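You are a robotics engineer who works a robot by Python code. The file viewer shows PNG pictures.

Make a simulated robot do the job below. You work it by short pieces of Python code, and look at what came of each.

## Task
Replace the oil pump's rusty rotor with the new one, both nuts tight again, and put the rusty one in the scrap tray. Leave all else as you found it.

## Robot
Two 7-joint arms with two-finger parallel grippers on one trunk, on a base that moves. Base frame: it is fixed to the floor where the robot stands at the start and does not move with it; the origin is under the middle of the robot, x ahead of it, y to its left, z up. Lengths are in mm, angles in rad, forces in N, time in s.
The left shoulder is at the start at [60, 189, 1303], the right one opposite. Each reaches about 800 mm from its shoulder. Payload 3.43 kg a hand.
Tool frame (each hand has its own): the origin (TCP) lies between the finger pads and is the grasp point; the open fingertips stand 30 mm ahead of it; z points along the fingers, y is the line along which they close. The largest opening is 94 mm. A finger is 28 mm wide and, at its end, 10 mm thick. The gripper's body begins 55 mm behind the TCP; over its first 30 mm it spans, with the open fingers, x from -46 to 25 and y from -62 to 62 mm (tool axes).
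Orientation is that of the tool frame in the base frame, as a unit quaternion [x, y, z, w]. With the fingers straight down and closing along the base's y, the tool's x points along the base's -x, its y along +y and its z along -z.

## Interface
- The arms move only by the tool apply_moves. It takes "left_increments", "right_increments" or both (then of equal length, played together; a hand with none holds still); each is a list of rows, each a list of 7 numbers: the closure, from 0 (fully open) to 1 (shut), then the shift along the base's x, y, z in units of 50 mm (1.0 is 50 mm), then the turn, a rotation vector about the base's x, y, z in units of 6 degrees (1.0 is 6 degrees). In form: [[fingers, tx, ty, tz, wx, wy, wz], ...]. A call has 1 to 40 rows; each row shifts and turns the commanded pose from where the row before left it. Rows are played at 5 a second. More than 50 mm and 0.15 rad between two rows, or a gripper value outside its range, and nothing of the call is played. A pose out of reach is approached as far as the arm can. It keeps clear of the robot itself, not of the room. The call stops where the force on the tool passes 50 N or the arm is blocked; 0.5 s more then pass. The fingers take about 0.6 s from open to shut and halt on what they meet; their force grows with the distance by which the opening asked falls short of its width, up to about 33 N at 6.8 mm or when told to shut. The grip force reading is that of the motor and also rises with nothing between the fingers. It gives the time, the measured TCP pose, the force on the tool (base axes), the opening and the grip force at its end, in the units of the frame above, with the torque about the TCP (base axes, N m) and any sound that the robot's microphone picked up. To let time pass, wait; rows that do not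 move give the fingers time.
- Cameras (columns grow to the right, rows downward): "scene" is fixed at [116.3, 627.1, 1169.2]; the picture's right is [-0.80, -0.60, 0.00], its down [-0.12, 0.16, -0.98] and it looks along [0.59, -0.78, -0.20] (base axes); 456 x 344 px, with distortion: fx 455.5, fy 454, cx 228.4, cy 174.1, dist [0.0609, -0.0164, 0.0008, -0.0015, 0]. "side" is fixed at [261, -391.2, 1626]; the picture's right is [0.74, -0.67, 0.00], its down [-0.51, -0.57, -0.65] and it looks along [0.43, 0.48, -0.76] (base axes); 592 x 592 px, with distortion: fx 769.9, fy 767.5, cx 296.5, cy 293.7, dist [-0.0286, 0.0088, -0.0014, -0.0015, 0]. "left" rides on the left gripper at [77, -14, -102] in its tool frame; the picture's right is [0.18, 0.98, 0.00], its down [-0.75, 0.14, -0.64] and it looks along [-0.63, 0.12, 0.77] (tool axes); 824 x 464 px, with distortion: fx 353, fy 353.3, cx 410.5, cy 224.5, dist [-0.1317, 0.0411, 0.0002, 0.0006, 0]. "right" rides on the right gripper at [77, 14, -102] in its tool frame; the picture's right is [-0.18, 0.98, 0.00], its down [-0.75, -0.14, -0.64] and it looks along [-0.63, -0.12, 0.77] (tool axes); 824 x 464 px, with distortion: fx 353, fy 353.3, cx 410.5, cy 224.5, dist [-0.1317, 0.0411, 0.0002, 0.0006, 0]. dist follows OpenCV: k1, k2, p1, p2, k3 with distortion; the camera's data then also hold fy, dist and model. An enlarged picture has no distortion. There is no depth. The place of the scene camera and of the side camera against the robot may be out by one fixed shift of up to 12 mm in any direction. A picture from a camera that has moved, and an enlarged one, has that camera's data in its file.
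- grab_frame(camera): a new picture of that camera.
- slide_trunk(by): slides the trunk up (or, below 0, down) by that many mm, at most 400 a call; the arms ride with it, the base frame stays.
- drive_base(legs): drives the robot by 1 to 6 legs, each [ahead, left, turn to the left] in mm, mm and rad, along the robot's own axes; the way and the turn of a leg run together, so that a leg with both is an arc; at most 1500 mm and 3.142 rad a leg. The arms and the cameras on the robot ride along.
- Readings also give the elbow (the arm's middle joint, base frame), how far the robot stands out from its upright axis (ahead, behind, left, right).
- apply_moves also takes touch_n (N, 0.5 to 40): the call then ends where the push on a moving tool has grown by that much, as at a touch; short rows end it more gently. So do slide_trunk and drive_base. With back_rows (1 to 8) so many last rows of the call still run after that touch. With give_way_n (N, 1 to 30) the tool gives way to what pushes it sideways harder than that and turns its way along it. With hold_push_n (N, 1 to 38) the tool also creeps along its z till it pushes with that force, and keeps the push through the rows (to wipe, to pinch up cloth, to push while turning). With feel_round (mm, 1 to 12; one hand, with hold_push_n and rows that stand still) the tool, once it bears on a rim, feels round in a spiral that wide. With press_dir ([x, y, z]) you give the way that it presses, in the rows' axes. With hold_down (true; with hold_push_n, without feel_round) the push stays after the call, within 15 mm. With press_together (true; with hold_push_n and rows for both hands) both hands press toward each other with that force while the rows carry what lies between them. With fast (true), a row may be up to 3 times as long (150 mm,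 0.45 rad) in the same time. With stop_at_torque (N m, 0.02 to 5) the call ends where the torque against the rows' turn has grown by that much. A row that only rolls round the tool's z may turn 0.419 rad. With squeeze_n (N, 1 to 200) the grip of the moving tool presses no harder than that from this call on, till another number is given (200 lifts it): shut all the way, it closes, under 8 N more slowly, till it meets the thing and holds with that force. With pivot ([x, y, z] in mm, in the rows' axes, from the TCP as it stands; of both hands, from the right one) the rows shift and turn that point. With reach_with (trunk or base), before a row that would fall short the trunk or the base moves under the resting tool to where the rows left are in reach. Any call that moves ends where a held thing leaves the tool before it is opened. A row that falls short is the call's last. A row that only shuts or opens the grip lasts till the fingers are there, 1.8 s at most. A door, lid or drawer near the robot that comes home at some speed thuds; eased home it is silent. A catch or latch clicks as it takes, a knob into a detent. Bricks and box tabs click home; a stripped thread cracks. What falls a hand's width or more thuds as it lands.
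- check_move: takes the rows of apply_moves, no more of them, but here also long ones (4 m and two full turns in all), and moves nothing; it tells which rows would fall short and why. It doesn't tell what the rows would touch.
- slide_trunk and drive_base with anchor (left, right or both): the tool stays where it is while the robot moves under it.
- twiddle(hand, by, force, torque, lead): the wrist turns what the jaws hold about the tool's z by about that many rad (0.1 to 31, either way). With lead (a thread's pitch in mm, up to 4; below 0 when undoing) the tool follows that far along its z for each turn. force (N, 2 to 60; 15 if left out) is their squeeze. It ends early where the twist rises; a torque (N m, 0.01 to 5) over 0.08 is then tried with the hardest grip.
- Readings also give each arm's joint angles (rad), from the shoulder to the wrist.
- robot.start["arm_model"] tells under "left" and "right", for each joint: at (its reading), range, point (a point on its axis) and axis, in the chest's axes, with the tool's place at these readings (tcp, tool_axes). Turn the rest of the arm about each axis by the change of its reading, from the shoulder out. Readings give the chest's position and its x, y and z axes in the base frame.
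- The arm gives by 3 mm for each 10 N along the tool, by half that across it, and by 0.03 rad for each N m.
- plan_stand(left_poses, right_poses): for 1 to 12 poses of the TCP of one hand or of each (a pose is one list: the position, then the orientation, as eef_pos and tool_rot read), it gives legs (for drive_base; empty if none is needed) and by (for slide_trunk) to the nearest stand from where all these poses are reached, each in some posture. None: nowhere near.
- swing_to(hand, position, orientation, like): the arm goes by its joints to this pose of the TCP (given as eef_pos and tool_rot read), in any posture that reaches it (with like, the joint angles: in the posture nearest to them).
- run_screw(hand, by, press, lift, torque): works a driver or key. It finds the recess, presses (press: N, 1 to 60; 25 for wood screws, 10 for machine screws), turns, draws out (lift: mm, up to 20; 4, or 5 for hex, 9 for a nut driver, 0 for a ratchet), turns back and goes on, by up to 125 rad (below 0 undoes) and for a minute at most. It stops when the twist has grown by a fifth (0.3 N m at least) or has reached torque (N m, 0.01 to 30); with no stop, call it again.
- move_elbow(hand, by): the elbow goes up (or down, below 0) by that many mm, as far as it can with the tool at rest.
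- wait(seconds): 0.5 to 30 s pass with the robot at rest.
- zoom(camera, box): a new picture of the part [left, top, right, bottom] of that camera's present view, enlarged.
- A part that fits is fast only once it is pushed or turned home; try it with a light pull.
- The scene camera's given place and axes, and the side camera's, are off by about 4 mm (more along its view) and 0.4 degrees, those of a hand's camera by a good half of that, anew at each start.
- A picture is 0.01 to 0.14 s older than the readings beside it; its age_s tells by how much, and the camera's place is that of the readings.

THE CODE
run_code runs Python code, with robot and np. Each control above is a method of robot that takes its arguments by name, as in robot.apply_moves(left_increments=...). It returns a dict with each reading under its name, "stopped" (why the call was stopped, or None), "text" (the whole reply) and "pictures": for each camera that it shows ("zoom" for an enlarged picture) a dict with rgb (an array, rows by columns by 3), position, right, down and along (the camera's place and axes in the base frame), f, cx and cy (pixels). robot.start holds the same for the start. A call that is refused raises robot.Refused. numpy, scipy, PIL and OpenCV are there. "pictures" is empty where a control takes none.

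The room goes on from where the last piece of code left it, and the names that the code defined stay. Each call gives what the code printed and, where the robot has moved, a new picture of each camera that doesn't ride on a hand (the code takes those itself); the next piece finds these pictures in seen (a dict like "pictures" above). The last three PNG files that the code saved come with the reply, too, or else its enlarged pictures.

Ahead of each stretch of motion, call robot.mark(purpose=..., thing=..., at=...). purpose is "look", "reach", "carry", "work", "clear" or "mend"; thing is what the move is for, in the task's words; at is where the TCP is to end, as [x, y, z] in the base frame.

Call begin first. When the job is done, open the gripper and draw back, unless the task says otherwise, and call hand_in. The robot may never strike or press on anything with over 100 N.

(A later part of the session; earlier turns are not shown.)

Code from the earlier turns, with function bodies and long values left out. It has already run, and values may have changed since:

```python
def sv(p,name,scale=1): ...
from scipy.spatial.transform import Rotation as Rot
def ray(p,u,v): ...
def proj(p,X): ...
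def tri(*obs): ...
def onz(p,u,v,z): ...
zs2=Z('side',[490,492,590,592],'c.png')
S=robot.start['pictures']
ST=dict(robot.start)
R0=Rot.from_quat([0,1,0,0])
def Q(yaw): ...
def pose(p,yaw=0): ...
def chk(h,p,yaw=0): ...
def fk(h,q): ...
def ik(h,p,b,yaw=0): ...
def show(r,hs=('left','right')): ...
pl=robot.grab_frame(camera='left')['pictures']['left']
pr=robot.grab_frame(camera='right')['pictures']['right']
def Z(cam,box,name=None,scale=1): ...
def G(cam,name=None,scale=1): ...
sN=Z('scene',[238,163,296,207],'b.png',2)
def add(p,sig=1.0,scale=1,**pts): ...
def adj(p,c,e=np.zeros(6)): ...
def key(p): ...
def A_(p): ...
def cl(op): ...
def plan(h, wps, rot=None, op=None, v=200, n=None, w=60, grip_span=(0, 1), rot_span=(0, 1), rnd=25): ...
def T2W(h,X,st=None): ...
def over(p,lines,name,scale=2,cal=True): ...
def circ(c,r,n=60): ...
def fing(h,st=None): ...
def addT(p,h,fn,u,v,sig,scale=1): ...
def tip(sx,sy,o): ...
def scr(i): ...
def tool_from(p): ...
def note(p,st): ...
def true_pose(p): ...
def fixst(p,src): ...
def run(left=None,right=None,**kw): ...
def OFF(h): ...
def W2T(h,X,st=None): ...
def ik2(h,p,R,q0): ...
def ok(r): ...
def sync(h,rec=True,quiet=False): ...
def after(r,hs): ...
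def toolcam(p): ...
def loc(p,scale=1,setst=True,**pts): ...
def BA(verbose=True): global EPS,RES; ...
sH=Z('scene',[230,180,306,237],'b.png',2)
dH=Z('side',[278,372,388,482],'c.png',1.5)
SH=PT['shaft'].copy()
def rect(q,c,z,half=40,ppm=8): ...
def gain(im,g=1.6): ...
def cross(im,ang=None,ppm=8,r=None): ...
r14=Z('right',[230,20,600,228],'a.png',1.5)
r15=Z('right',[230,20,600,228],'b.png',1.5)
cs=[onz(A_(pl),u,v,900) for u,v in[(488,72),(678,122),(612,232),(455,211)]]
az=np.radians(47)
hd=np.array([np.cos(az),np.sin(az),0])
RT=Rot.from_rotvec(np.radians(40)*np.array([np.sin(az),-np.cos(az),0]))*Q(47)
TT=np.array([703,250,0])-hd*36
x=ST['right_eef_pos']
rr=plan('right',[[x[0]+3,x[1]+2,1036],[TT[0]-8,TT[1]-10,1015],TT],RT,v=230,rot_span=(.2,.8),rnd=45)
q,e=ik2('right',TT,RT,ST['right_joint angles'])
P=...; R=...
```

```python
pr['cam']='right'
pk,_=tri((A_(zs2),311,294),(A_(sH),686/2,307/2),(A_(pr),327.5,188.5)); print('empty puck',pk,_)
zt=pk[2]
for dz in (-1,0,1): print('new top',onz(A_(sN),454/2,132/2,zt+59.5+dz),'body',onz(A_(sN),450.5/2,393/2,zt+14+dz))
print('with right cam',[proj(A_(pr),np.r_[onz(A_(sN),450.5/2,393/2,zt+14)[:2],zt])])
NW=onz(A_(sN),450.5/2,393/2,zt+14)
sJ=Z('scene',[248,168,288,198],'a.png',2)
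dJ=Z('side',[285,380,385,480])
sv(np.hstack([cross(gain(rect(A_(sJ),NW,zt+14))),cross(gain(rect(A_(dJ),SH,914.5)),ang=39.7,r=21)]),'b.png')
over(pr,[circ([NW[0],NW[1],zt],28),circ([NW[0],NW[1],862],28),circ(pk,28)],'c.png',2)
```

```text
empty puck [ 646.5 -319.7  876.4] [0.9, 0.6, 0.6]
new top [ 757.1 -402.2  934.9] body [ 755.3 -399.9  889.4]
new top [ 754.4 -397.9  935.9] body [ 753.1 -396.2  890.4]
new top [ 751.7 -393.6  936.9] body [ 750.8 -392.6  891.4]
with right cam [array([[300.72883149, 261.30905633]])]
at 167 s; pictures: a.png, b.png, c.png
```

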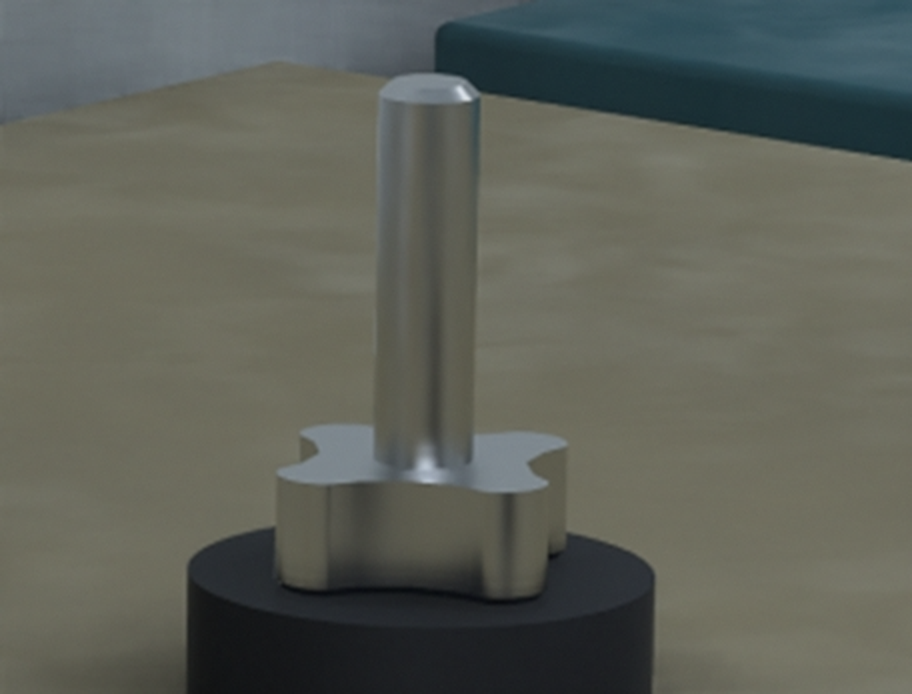

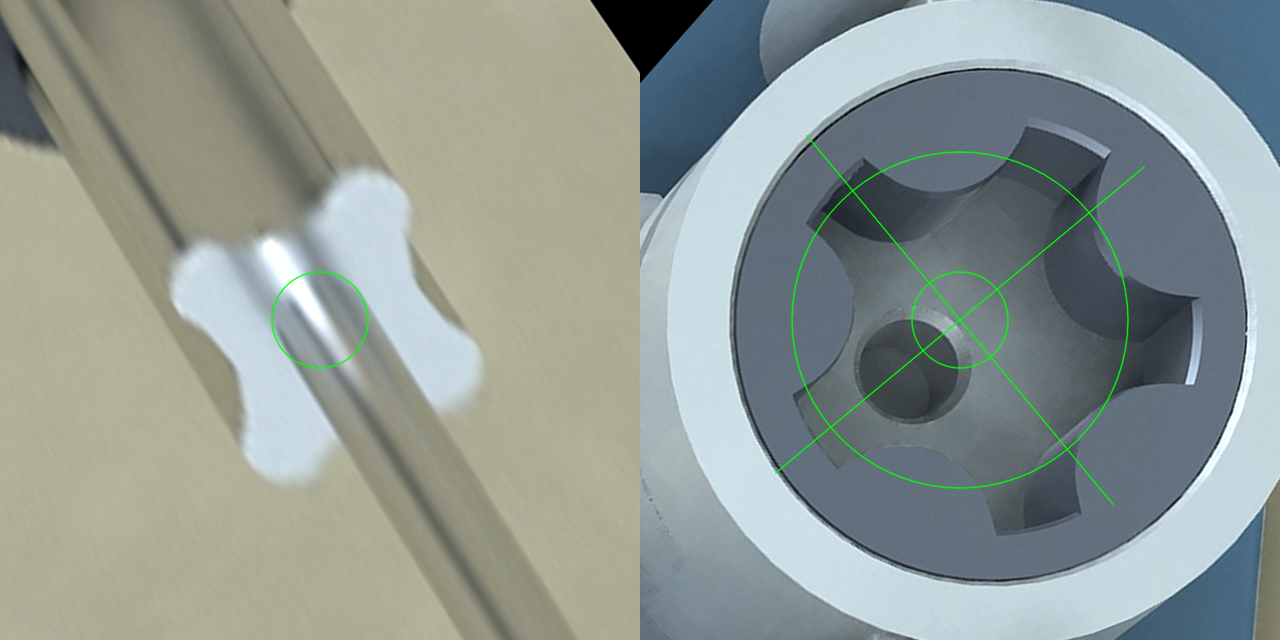

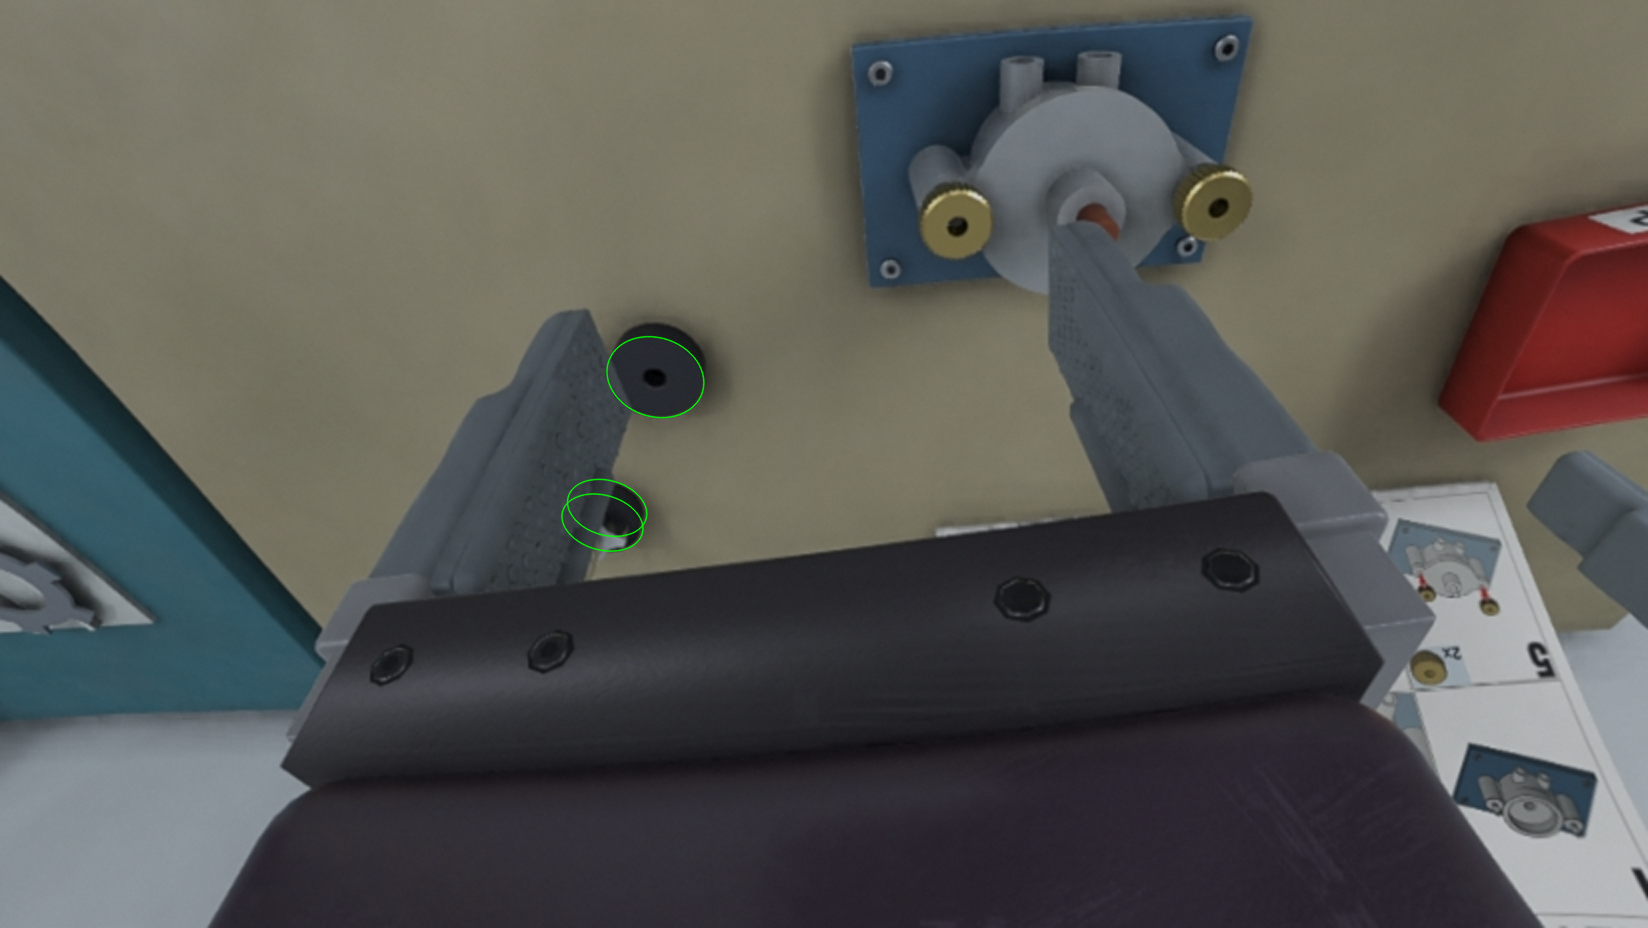

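```python
x=np.array(ST['right_eef_pos'])
robot.mark(purpose='clear',thing='rusty rotor',at=[float(v) for v in x])
ok(run(right=[[cl(44),0,0,0,0,0,0]]))
G('right','c.png',1.2)
x=np.array(ST['right_eef_pos']); zd=RT.apply([0,0,1])
robot.mark(purpose='reach',thing='new rotor',at=[753,-395,939])
rr=plan('right',[x-zd*70+[0,0,25],[680,-100,1020],[753,-385,1012],[753,-395,982]],Q(-30.6),v=240,rot_span=(.12,.85),rnd=60)
t=robot.check_move(right_increments=rr)['text']; print(len(rr),t)
if t.startswith('every'):
    ok(run(right=rr))
    r16=Z('right',[230,0,600,208],'a.png',1.5); sK=Z('scene',[245,150,305,205],'b.png',2)
```

```text
t: 167.8 | right_eef_pos: [678.9, 224.4, 923.4] | right_tool_rot: [-0.379, 0.86, 0.136, 0.312] | right_ft_force: [0.0, 0.1, 0.3] | right_mean force: [0.28, 0.04, 0.55] | right_wrist_torque: [-0.02, 0.02, 0.01] | right_opening: 44.1 | right_grasp_force: 0.1 | right_joint angles: [-0.82, 1.138, 0.911, 0.389, 0.328, 0.007, -0.335] | right joints allow a turn about the tool's z of: [5.76, -5.76] | robot x, y, heading: [206.6, -29.9, -0.004] | chest position: [207.5, -27.5, 1302.0]
   right tcp [678.1 225.  923.1] z-dir [0.4344 0.4703] yaw 47.5
24 every row is in reach
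t: 173.3 | right_eef_pos: [753.0, -396.7, 981.8] | right_tool_rot: [0.265, 0.964, -0.002, 0.001] | right_ft_force: [0.4, 0.1, 0.0] | right_wrist_torque: [0.01, -0.04, -0.01] | right_opening: 44.1 | right_grasp_force: 0.0 | right_joint angles: [0.349, 1.044, 0.541, 0.742, -0.003, 0.812, 0.188] | right joints allow a turn about the tool's z of: [2.793, -3.142] | robot x, y, heading: [206.6, -29.9, -0.004] | chest position: [208.4, -30.0, 1306.0]
   right tcp [ 753.  -396.   982.2] z-dir [-0.0012 -0.003 ] yaw -30.7
at 173 s; pictures: scene, side, c.png, a.png, b.png
```

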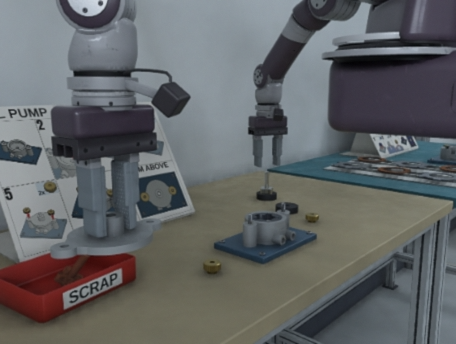

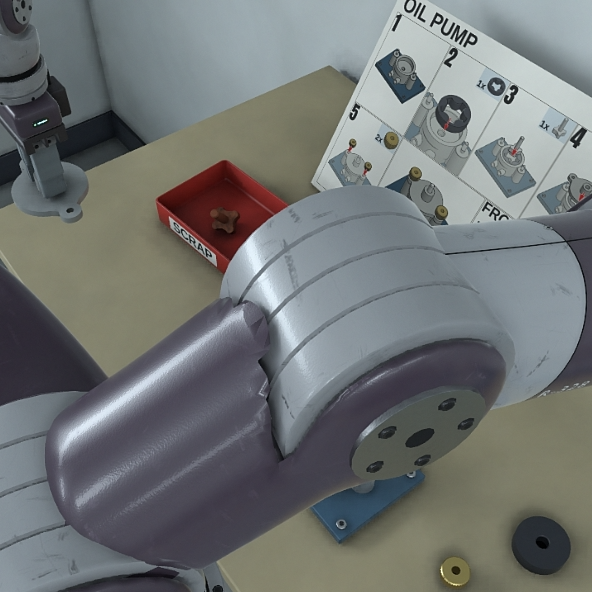

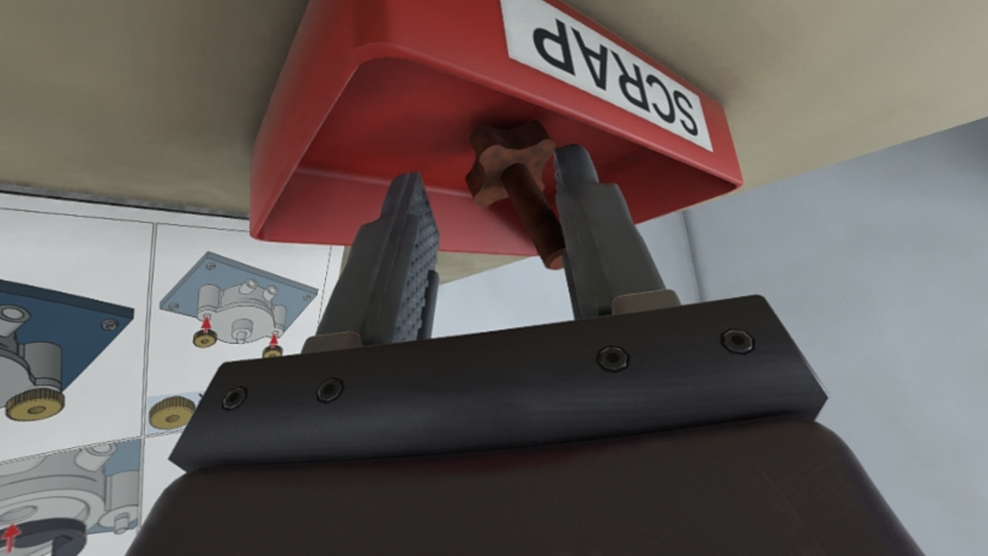

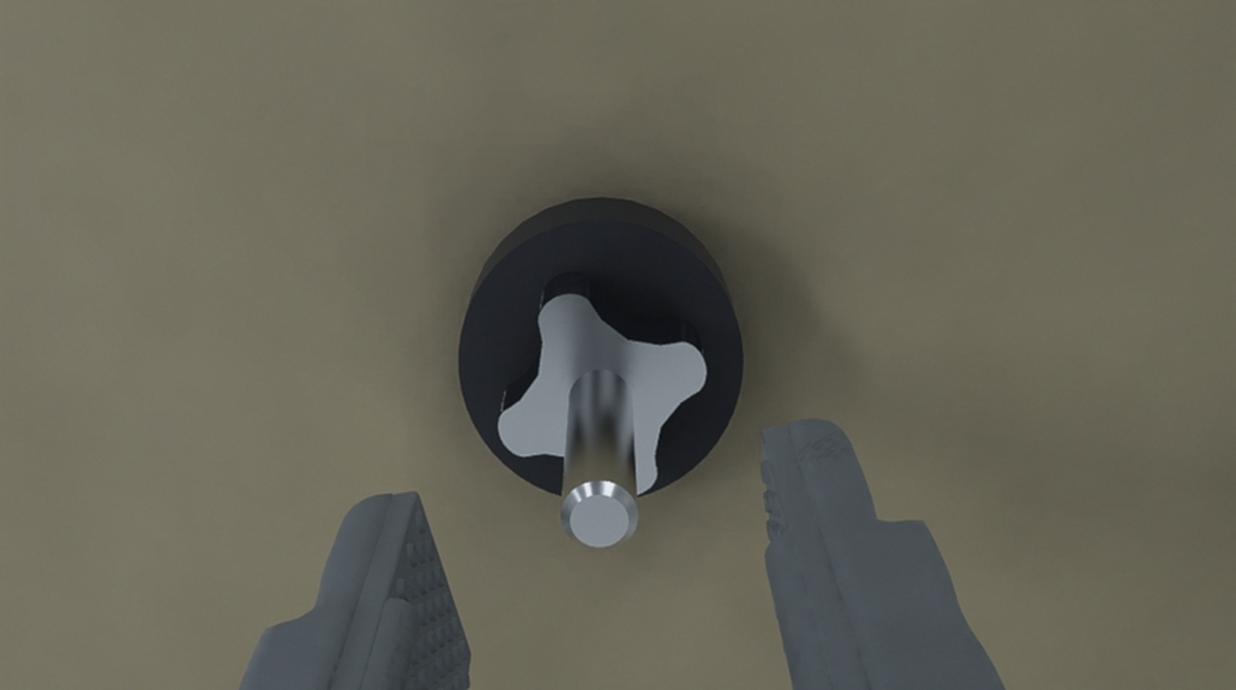

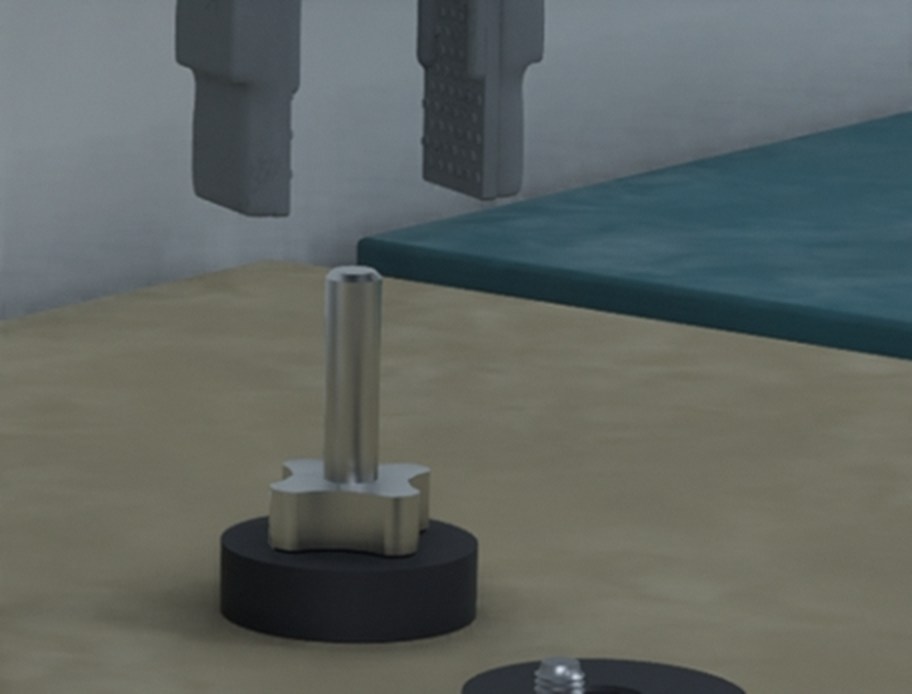

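```python
NT,e=tri((A_(r16),599.5/1.5,521/1.5),(A_(sK),354.5/2,269/2)); print(NT,e,true_pose(r16)[0].round(1))
off=NT-true_pose(r16)[0]; print('relative to tcp',off.round(1))
sv(cross(gain(rect(A_(r16),NT,NT[2]-45.5)),ang=-20.5,r=21),'a.png')
tg=np.array(ST['right_eef_pos'])+off+[0,0,2.8]
assert np.linalg.norm(off[:2])<6
ok(run(right=plan('right',[tg],Q(-30.6),op=26,v=90)))
r17=Z('right',[230,20,600,228],'b.png',1.5); sL=Z('scene',[245,150,305,205],'c.png',2)
```

```text
[ 755.6 -399.5  935.7] [0.4, 0.4] [ 752.9 -395.4  982.7]
relative to tcp [  2.7  -4.1 -47. ]
t: 174.6 | right_eef_pos: [756.2, -398.4, 937.9] | right_tool_rot: [0.265, 0.964, 0.0, -0.001] | right_ft_force: [-0.2, -0.2, -0.1] | right_wrist_torque: [-0.01, -0.01, -0.01] | right_opening: 26.3 | right_grasp_force: 0.1 | right_joint angles: [0.354, 1.206, 0.487, 0.648, 0.002, 0.803, 0.18] | right joints allow a turn about the tool's z of: [2.793, -3.142] | robot x, y, heading: [206.6, -29.9, -0.004] | chest position: [208.4, -29.9, 1306.0]
   right tcp [ 755.7 -398.6  939.1] z-dir [-0.0039  0.0012] yaw -30.7
at 175 s; pictures: scene, side, a.png, b.png, c.png
```

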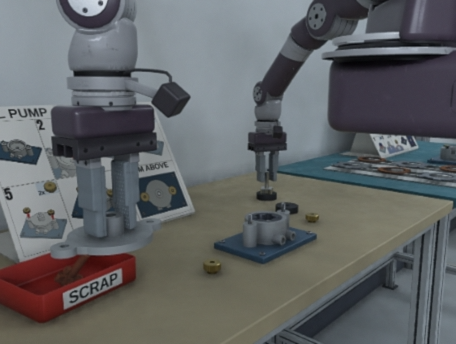

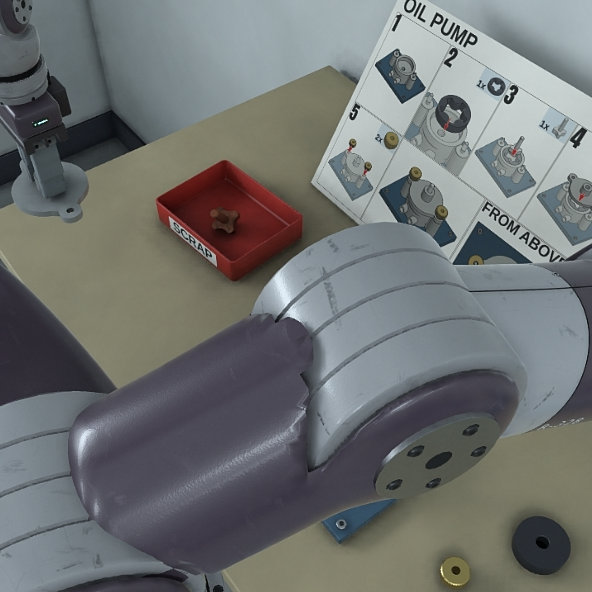

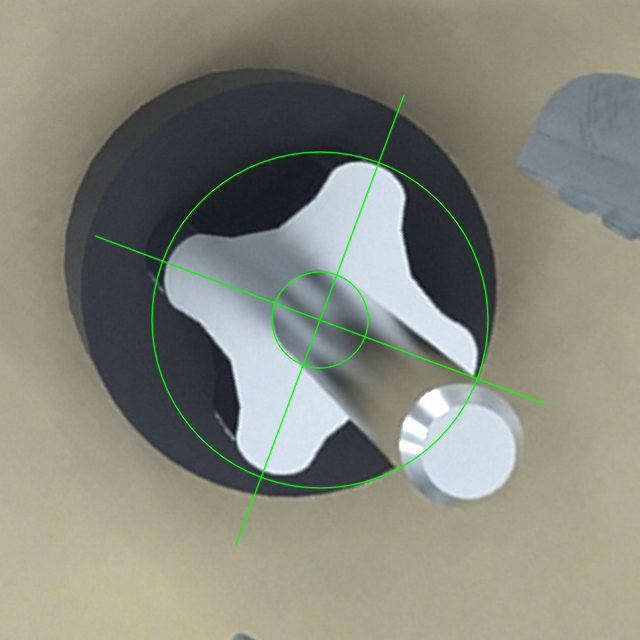

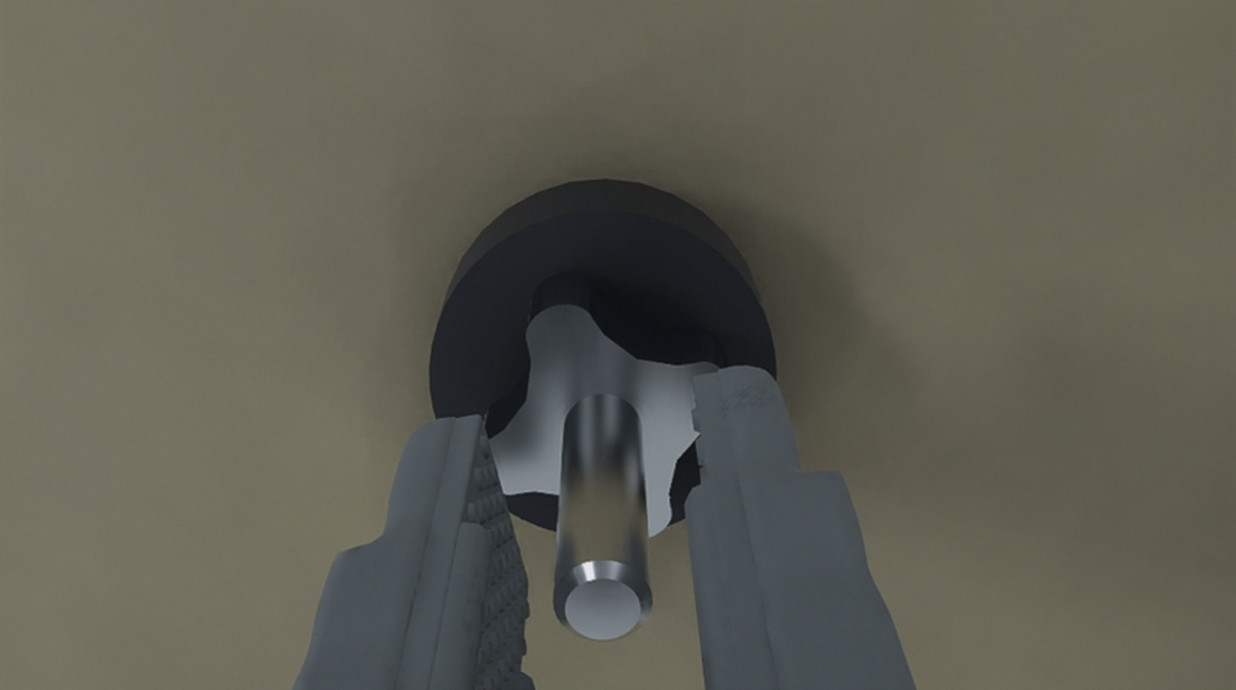

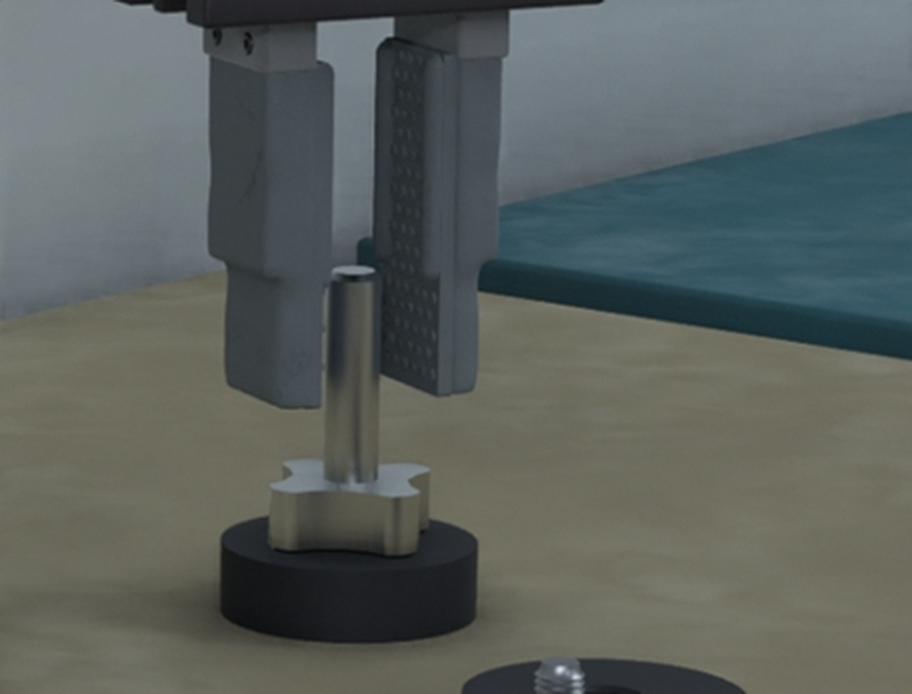

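```python
ok(run(right=[[1.0,0,0,0,0,0,0]]))
robot.mark(purpose='carry',thing='new rotor',at=[float(SH[0]),float(SH[1]),963])
r=run(right=[[1.0,0,0,.05,0,0,0]]+[[1.0,0,0,.1,0,0,0]]*3,touch_n=10)
r18=Z('right',[230,20,600,228],'b.png',1.5); sM=Z('scene',[245,150,305,205],'c.png',2)
def rect_tool(p,z,half=30,ppm=10):
    # seen from above, in axes that equal the base's at yaw 0
    q=toolcam(p); q=dict(q)
    for k in('position','right','down','along'): q[k]=R0.apply(q[k])
    return rect(q,[0,0],-z,half,ppm)
sv(np.hstack([cross(gain(rect_tool(r15,48.3),2.2),ang=10,ppm=10,r=20.3),cross(gain(rect_tool(r18,48.8)),ang=10,ppm=10,r=20.3)]),'a.png')
```

```text
t: 175.1 | right_eef_pos: [756.3, -398.9, 937.9] | right_tool_rot: [0.265, 0.964, 0.003, -0.001] | right_ft_force: [0.8, 0.2, -0.3] | right_mean force: [0.11, 0.21, -0.05] | right_wrist_torque: [0.01, 0.02, -0.02] | right_opening: 11.1 | right_grasp_force: 33.0 | right_joint angles: [0.358, 1.204, 0.49, 0.649, 0.01, 0.798, 0.169] | right joints allow a turn about the tool's z of: [2.793, -3.142] | robot x, y, heading: [206.6, -29.9, -0.004] | chest position: [208.4, -29.9, 1306.0]
   right tcp [ 756.1 -398.7  938.5] z-dir [0.0014 0.0075] yaw -30.8
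t: 176.3 | right_eef_pos: [755.8, -400.5, 956.0] | right_tool_rot: [0.265, 0.964, 0.003, 0.0] | right_ft_force: [0.0, 0.6, -1.1] | right_wrist_torque: [-0.04, -0.03, -0.04] | right_opening: 11.1 | right_grasp_force: 33.3 | right_joint angles: [0.358, 1.147, 0.503, 0.682, 0.01, 0.806, 0.169] | right joints allow a turn about the tool's z of: [2.793, -3.142] | robot x, y, heading: [206.6, -29.9, -0.004] | chest position: [208.6, -30.1, 1306.0]
   right tcp [ 756.3 -400.1  956.5] z-dir [0.0012 0.007 ] yaw -30.7
at 176 s; pictures: scene, side, b.png, c.png, a.png
```

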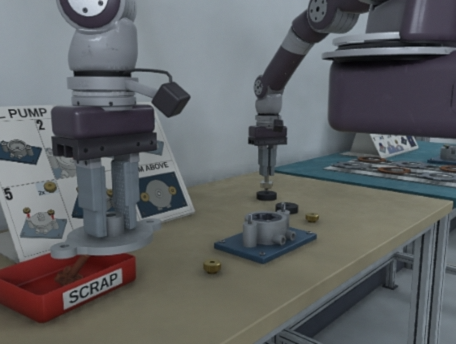

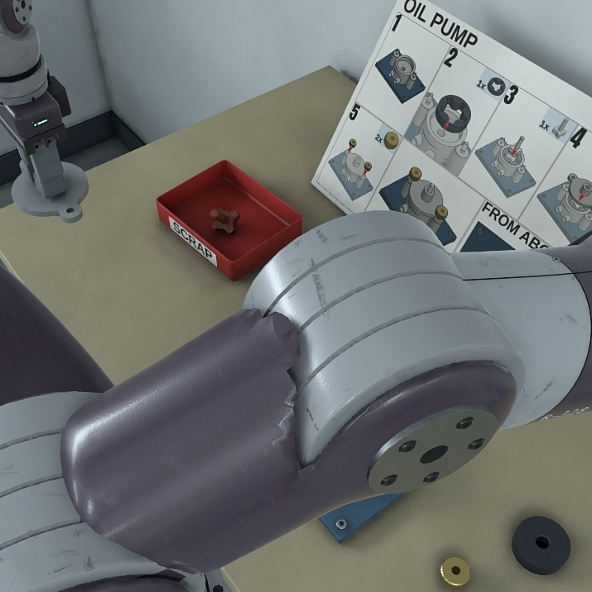

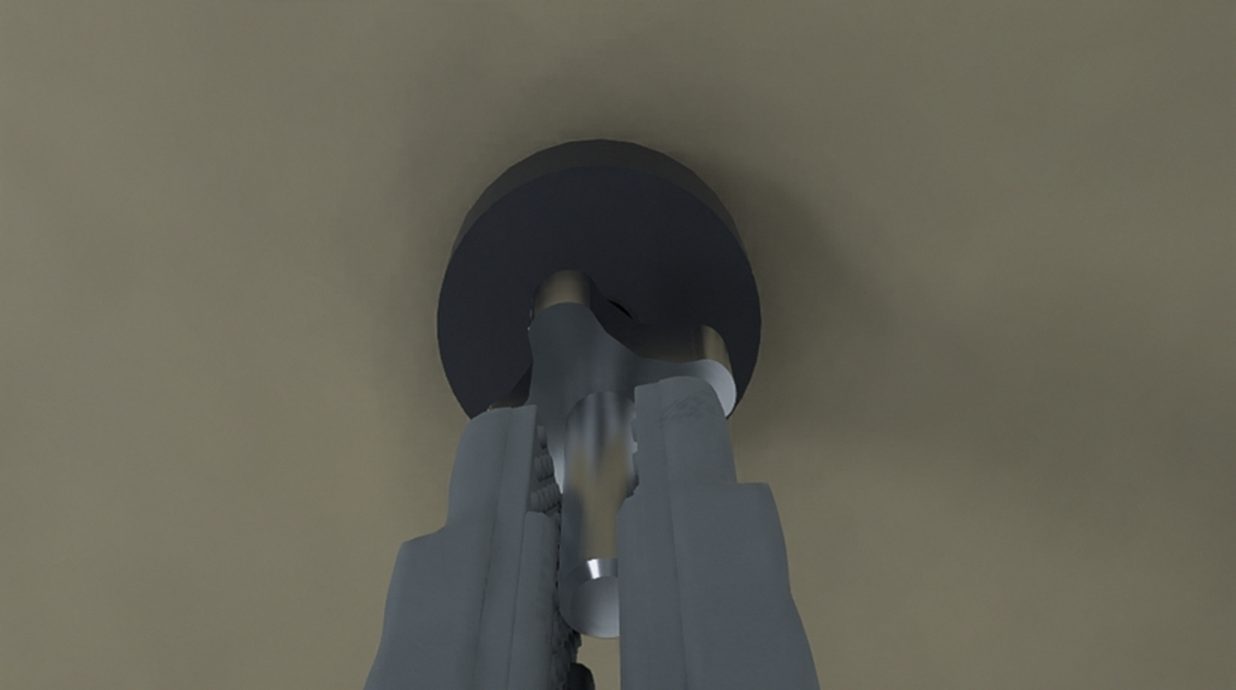

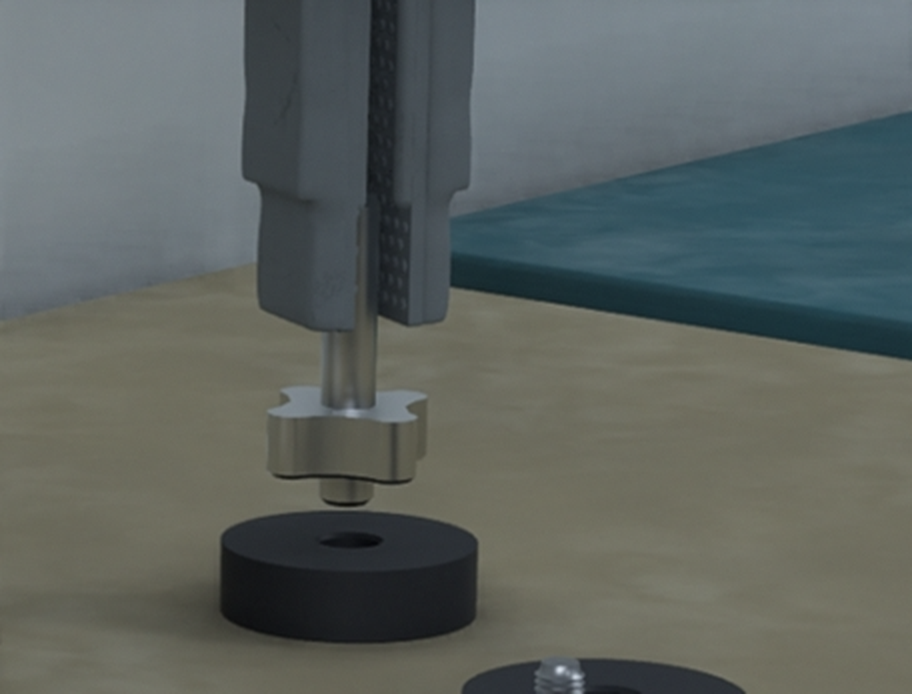

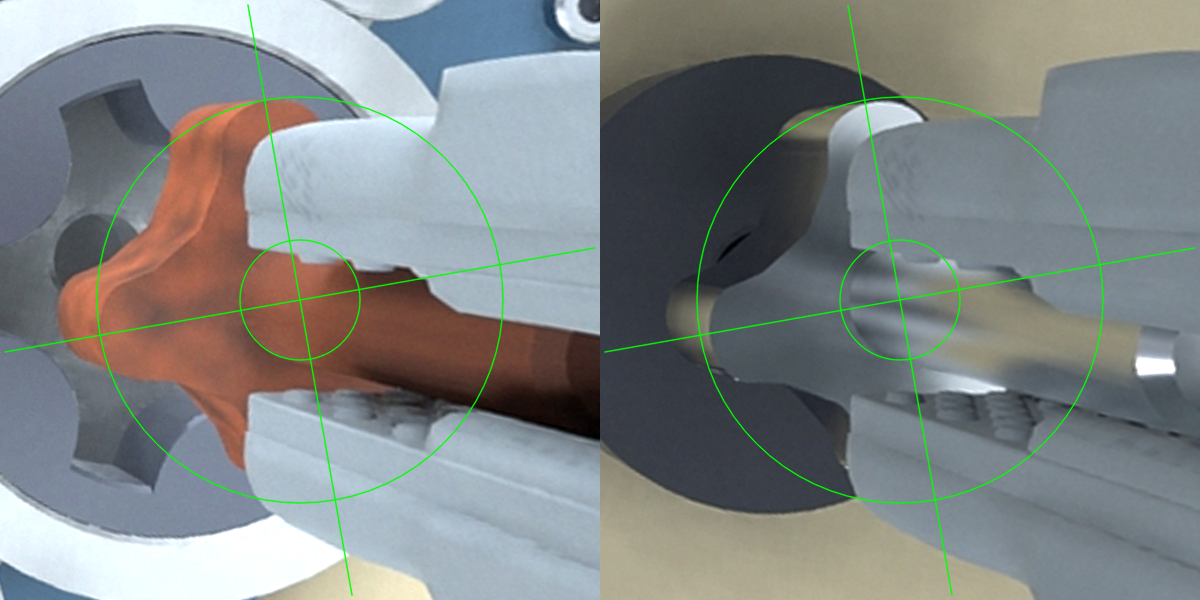

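```python
x=np.array(ST['right_eef_pos'])
rr=plan('right',[[x[0]-25,x[1]+40,1018],[SH[0]-.5,SH[1]-.3,1024],[SH[0]-.5,SH[1]-.3,984]],Q(29.6),v=230,rot_span=(.05,.8),rnd=40)
t=robot.check_move(right_increments=rr)['text']; print(len(rr),t)
if t.startswith('every'):
    ok(run(right=rr))
    r19=Z('right',[230,20,600,228],'a.png',1.5); sO=Z('scene',[230,180,306,237],'b.png',2); dO=Z('side',[278,372,388,482],'c.png',1.5)
```

```text
16 every row is in reach
t: 180.6 | right_eef_pos: [563.0, -96.6, 984.0] | right_tool_rot: [-0.258, 0.966, -0.003, 0.003] | right_ft_force: [0.2, -0.1, -1.9] | right_wrist_torque: [-0.03, 0.04, -0.04] | right_opening: 11.1 | right_grasp_force: 33.2 | right_joint angles: [-0.393, 0.34, 1.101, 1.438, -0.014, 0.255, -0.117] | right joints allow a turn about the tool's z of: [3.142, -2.793] | robot x, y, heading: [206.6, -29.9, -0.004] | chest position: [207.5, -27.9, 1305.7]
   right tcp [563.3 -95.5 984.2] z-dir [ 0.0067 -0.0006] yaw 29.9
at 181 s; pictures: scene, side, a.png, b.png, c.png
```

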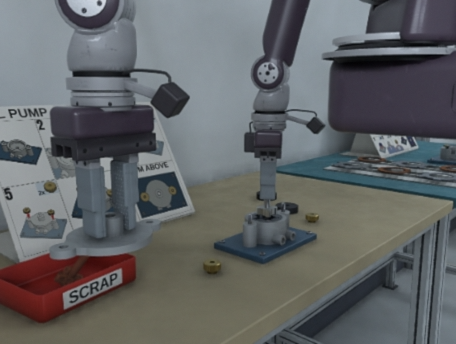

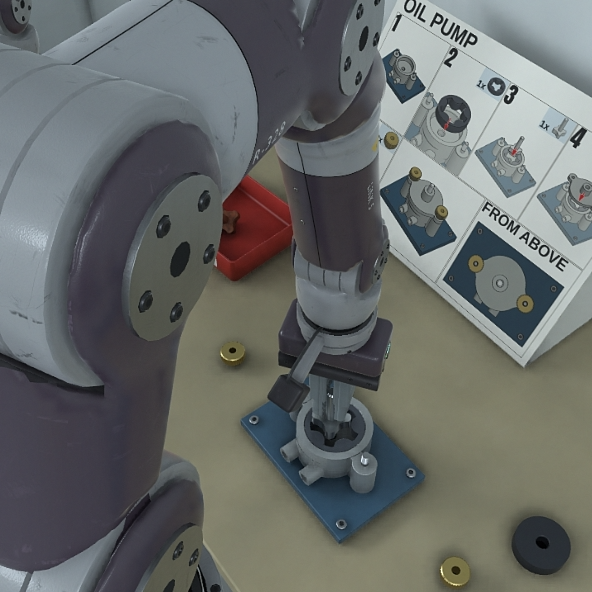

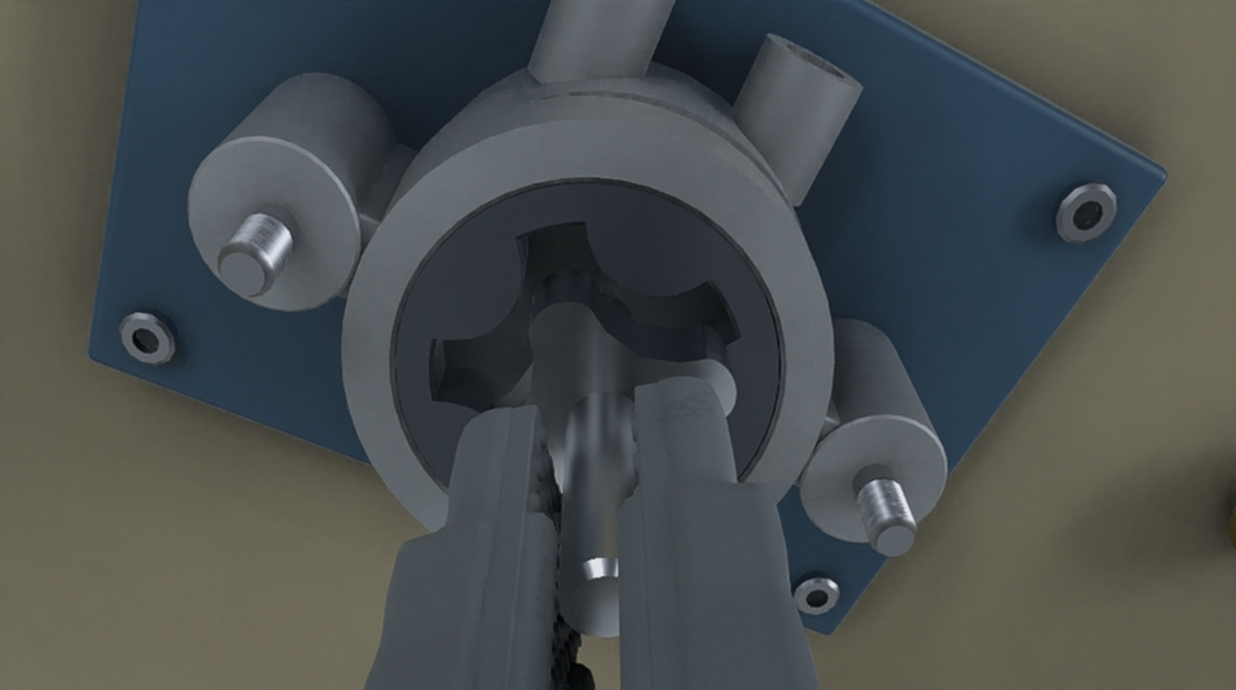

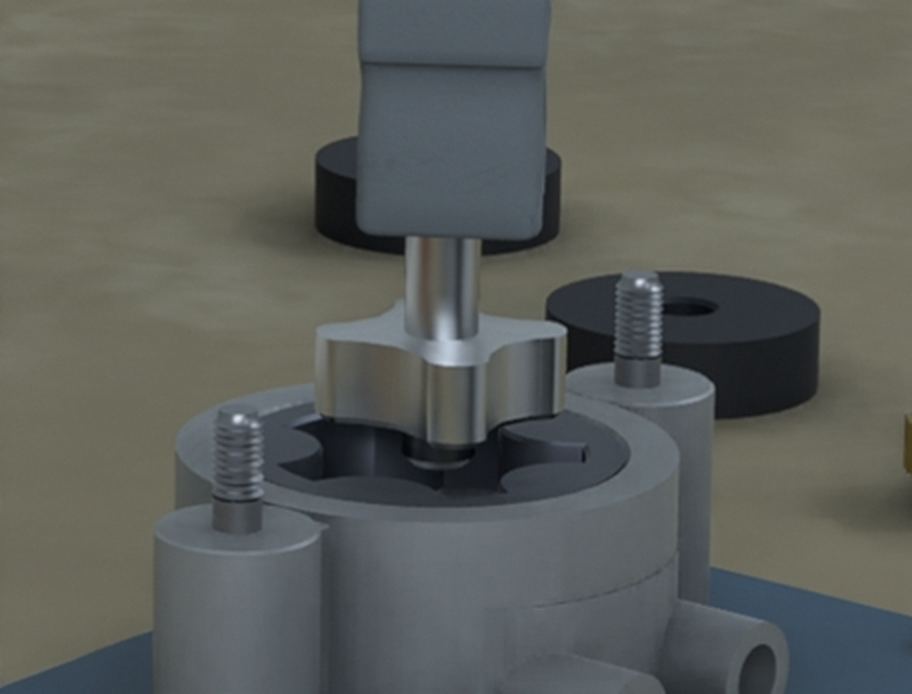

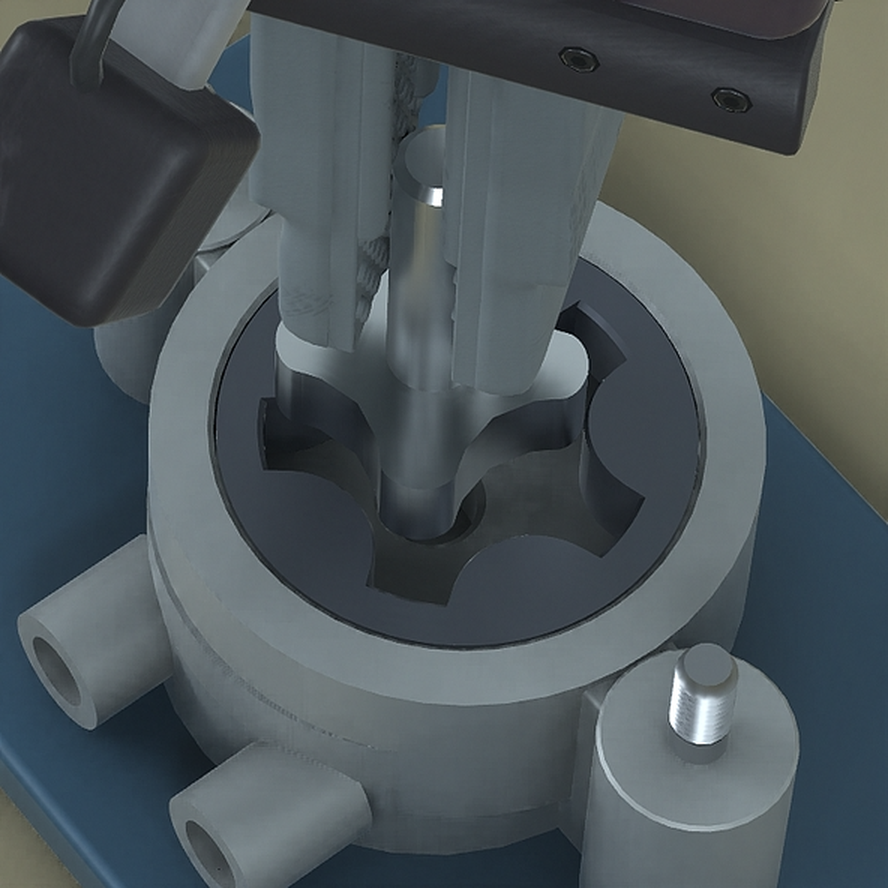

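```python
o19=dict(studR=(241.5,274),studL=(895,541),sp=(1088,214),fm=(145,340),fp=(818,598))
o14=dict(studR=(209,338),studL=(937,620),sp=(1143,253),fm=(115,392),fp=(842,657))
X19=loc(r19,scale=1.5,**o19); X14=loc(r14,scale=1.5,setst=False,**o14)
print('body centre now',(X19+true_pose(r19)[1].apply([-.9,0,55])).round(1),' rusty',(X14+true_pose(r14)[1].apply([-.5,0,55])).round(1))
zb=914.5+X19[2]-X14[2]-.3; print(zb)
# scene: lateral offset of body
def lat(p,u,v):
    o,d=ray(A_(p),u,v); n=np.array([-d[1],d[0],0]);n/=np.linalg.norm(n); return round(float((o-SH)@n),2),n.round(2)
print('scene lateral new',lat(sO,(316+567)/4,370/2),'rusty seated',lat(sH,(322+573)/4,455/2))
sv(np.hstack([cross(gain(rect(A_(dO),SH,zb,30,10)),ang=39.7,ppm=10,r=20),cross(gain(rect(A_(dH),SH,914.5,30,10)),ang=39.7,ppm=10,r=20)]),'a.png')
sv(cross(gain(rect(A_(dJ),SH,900.5,30,10),2.5),ang=39.7,ppm=10),'b.png')
```

```text
seen tcp [563.7 -95.2 984.4] res 1.0
  seen tcp [564.6 -96.6 962.4] res 1.1
body centre now [564.8 -94.8 929.4]  rusty [565.1 -96.5 907.4]
936.1978429865871
scene lateral new (0.73, array([0.85, 0.53, 0.  ])) rusty seated (-0.49, array([0.85, 0.52, 0.  ]))
at 181 s; pictures: a.png, b.png
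```

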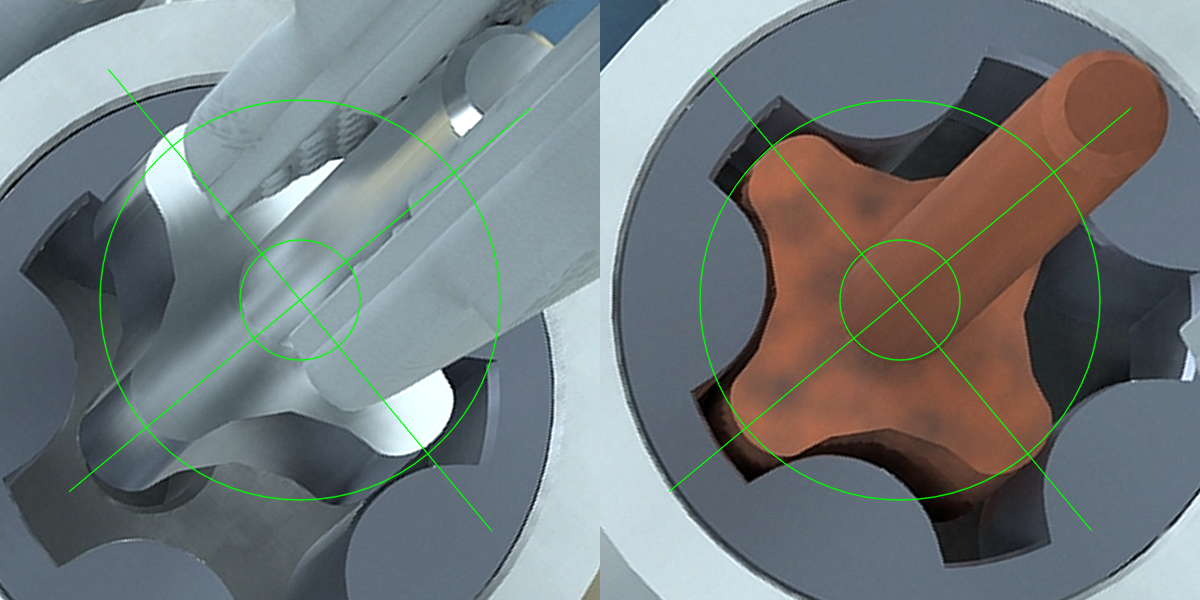

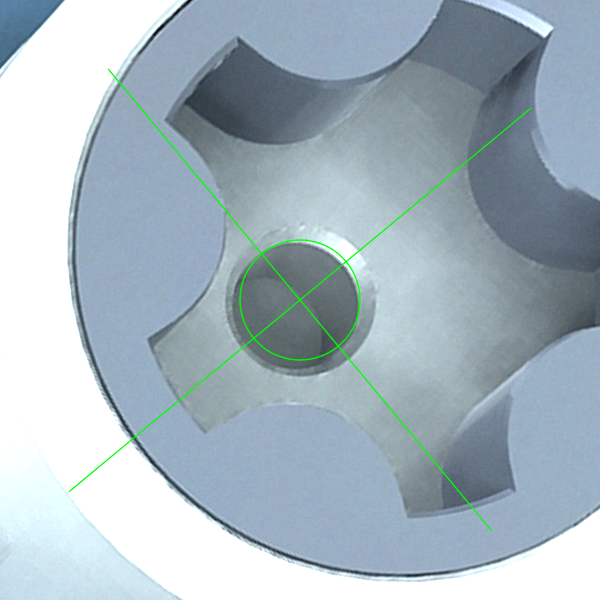

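```python
rows=[[1.0,0,-.8/50,-1.5/50,0,0,0],[1.0,0,-.8/50,-2/50,0,0,0]]+[[1.0,0,0,-2/50,0,0,0]]*12
r=run(right=rows,touch_n=5)
r20=Z('right',[230,20,600,228],'a.png',1.5); sP=Z('scene',[230,180,306,237],'b.png',2); dP=Z('side',[278,372,388,482],'c.png',1.5)
```

```text
t: 183.8 | right_eef_pos: [563.0, -96.1, 963.4] | right_tool_rot: [-0.258, 0.966, -0.003, 0.002] | right_ft_force: [0.8, 0.2, -0.9] | right_wrist_torque: [-0.01, 0.04, 0.04] | right_opening: 11.1 | right_grasp_force: 32.8 | right_joint angles: [-0.389, 0.412, 1.112, 1.391, -0.016, 0.222, -0.119] | right joints allow a turn about the tool's z of: [3.142, -2.793] | robot x, y, heading: [206.6, -29.9, -0.004] | chest position: [207.4, -28.0, 1305.7] | stopped in row 13 (right hand): the force on the tool changed by as much as was asked; the commanded pose now lies on the row's line, as far along as the tool got
   right tcp [563.3 -96.3 963.7] z-dir [ 0.0058 -0.0028] yaw 29.9
at 184 s; pictures: scene, side, a.png, b.png, c.png
```

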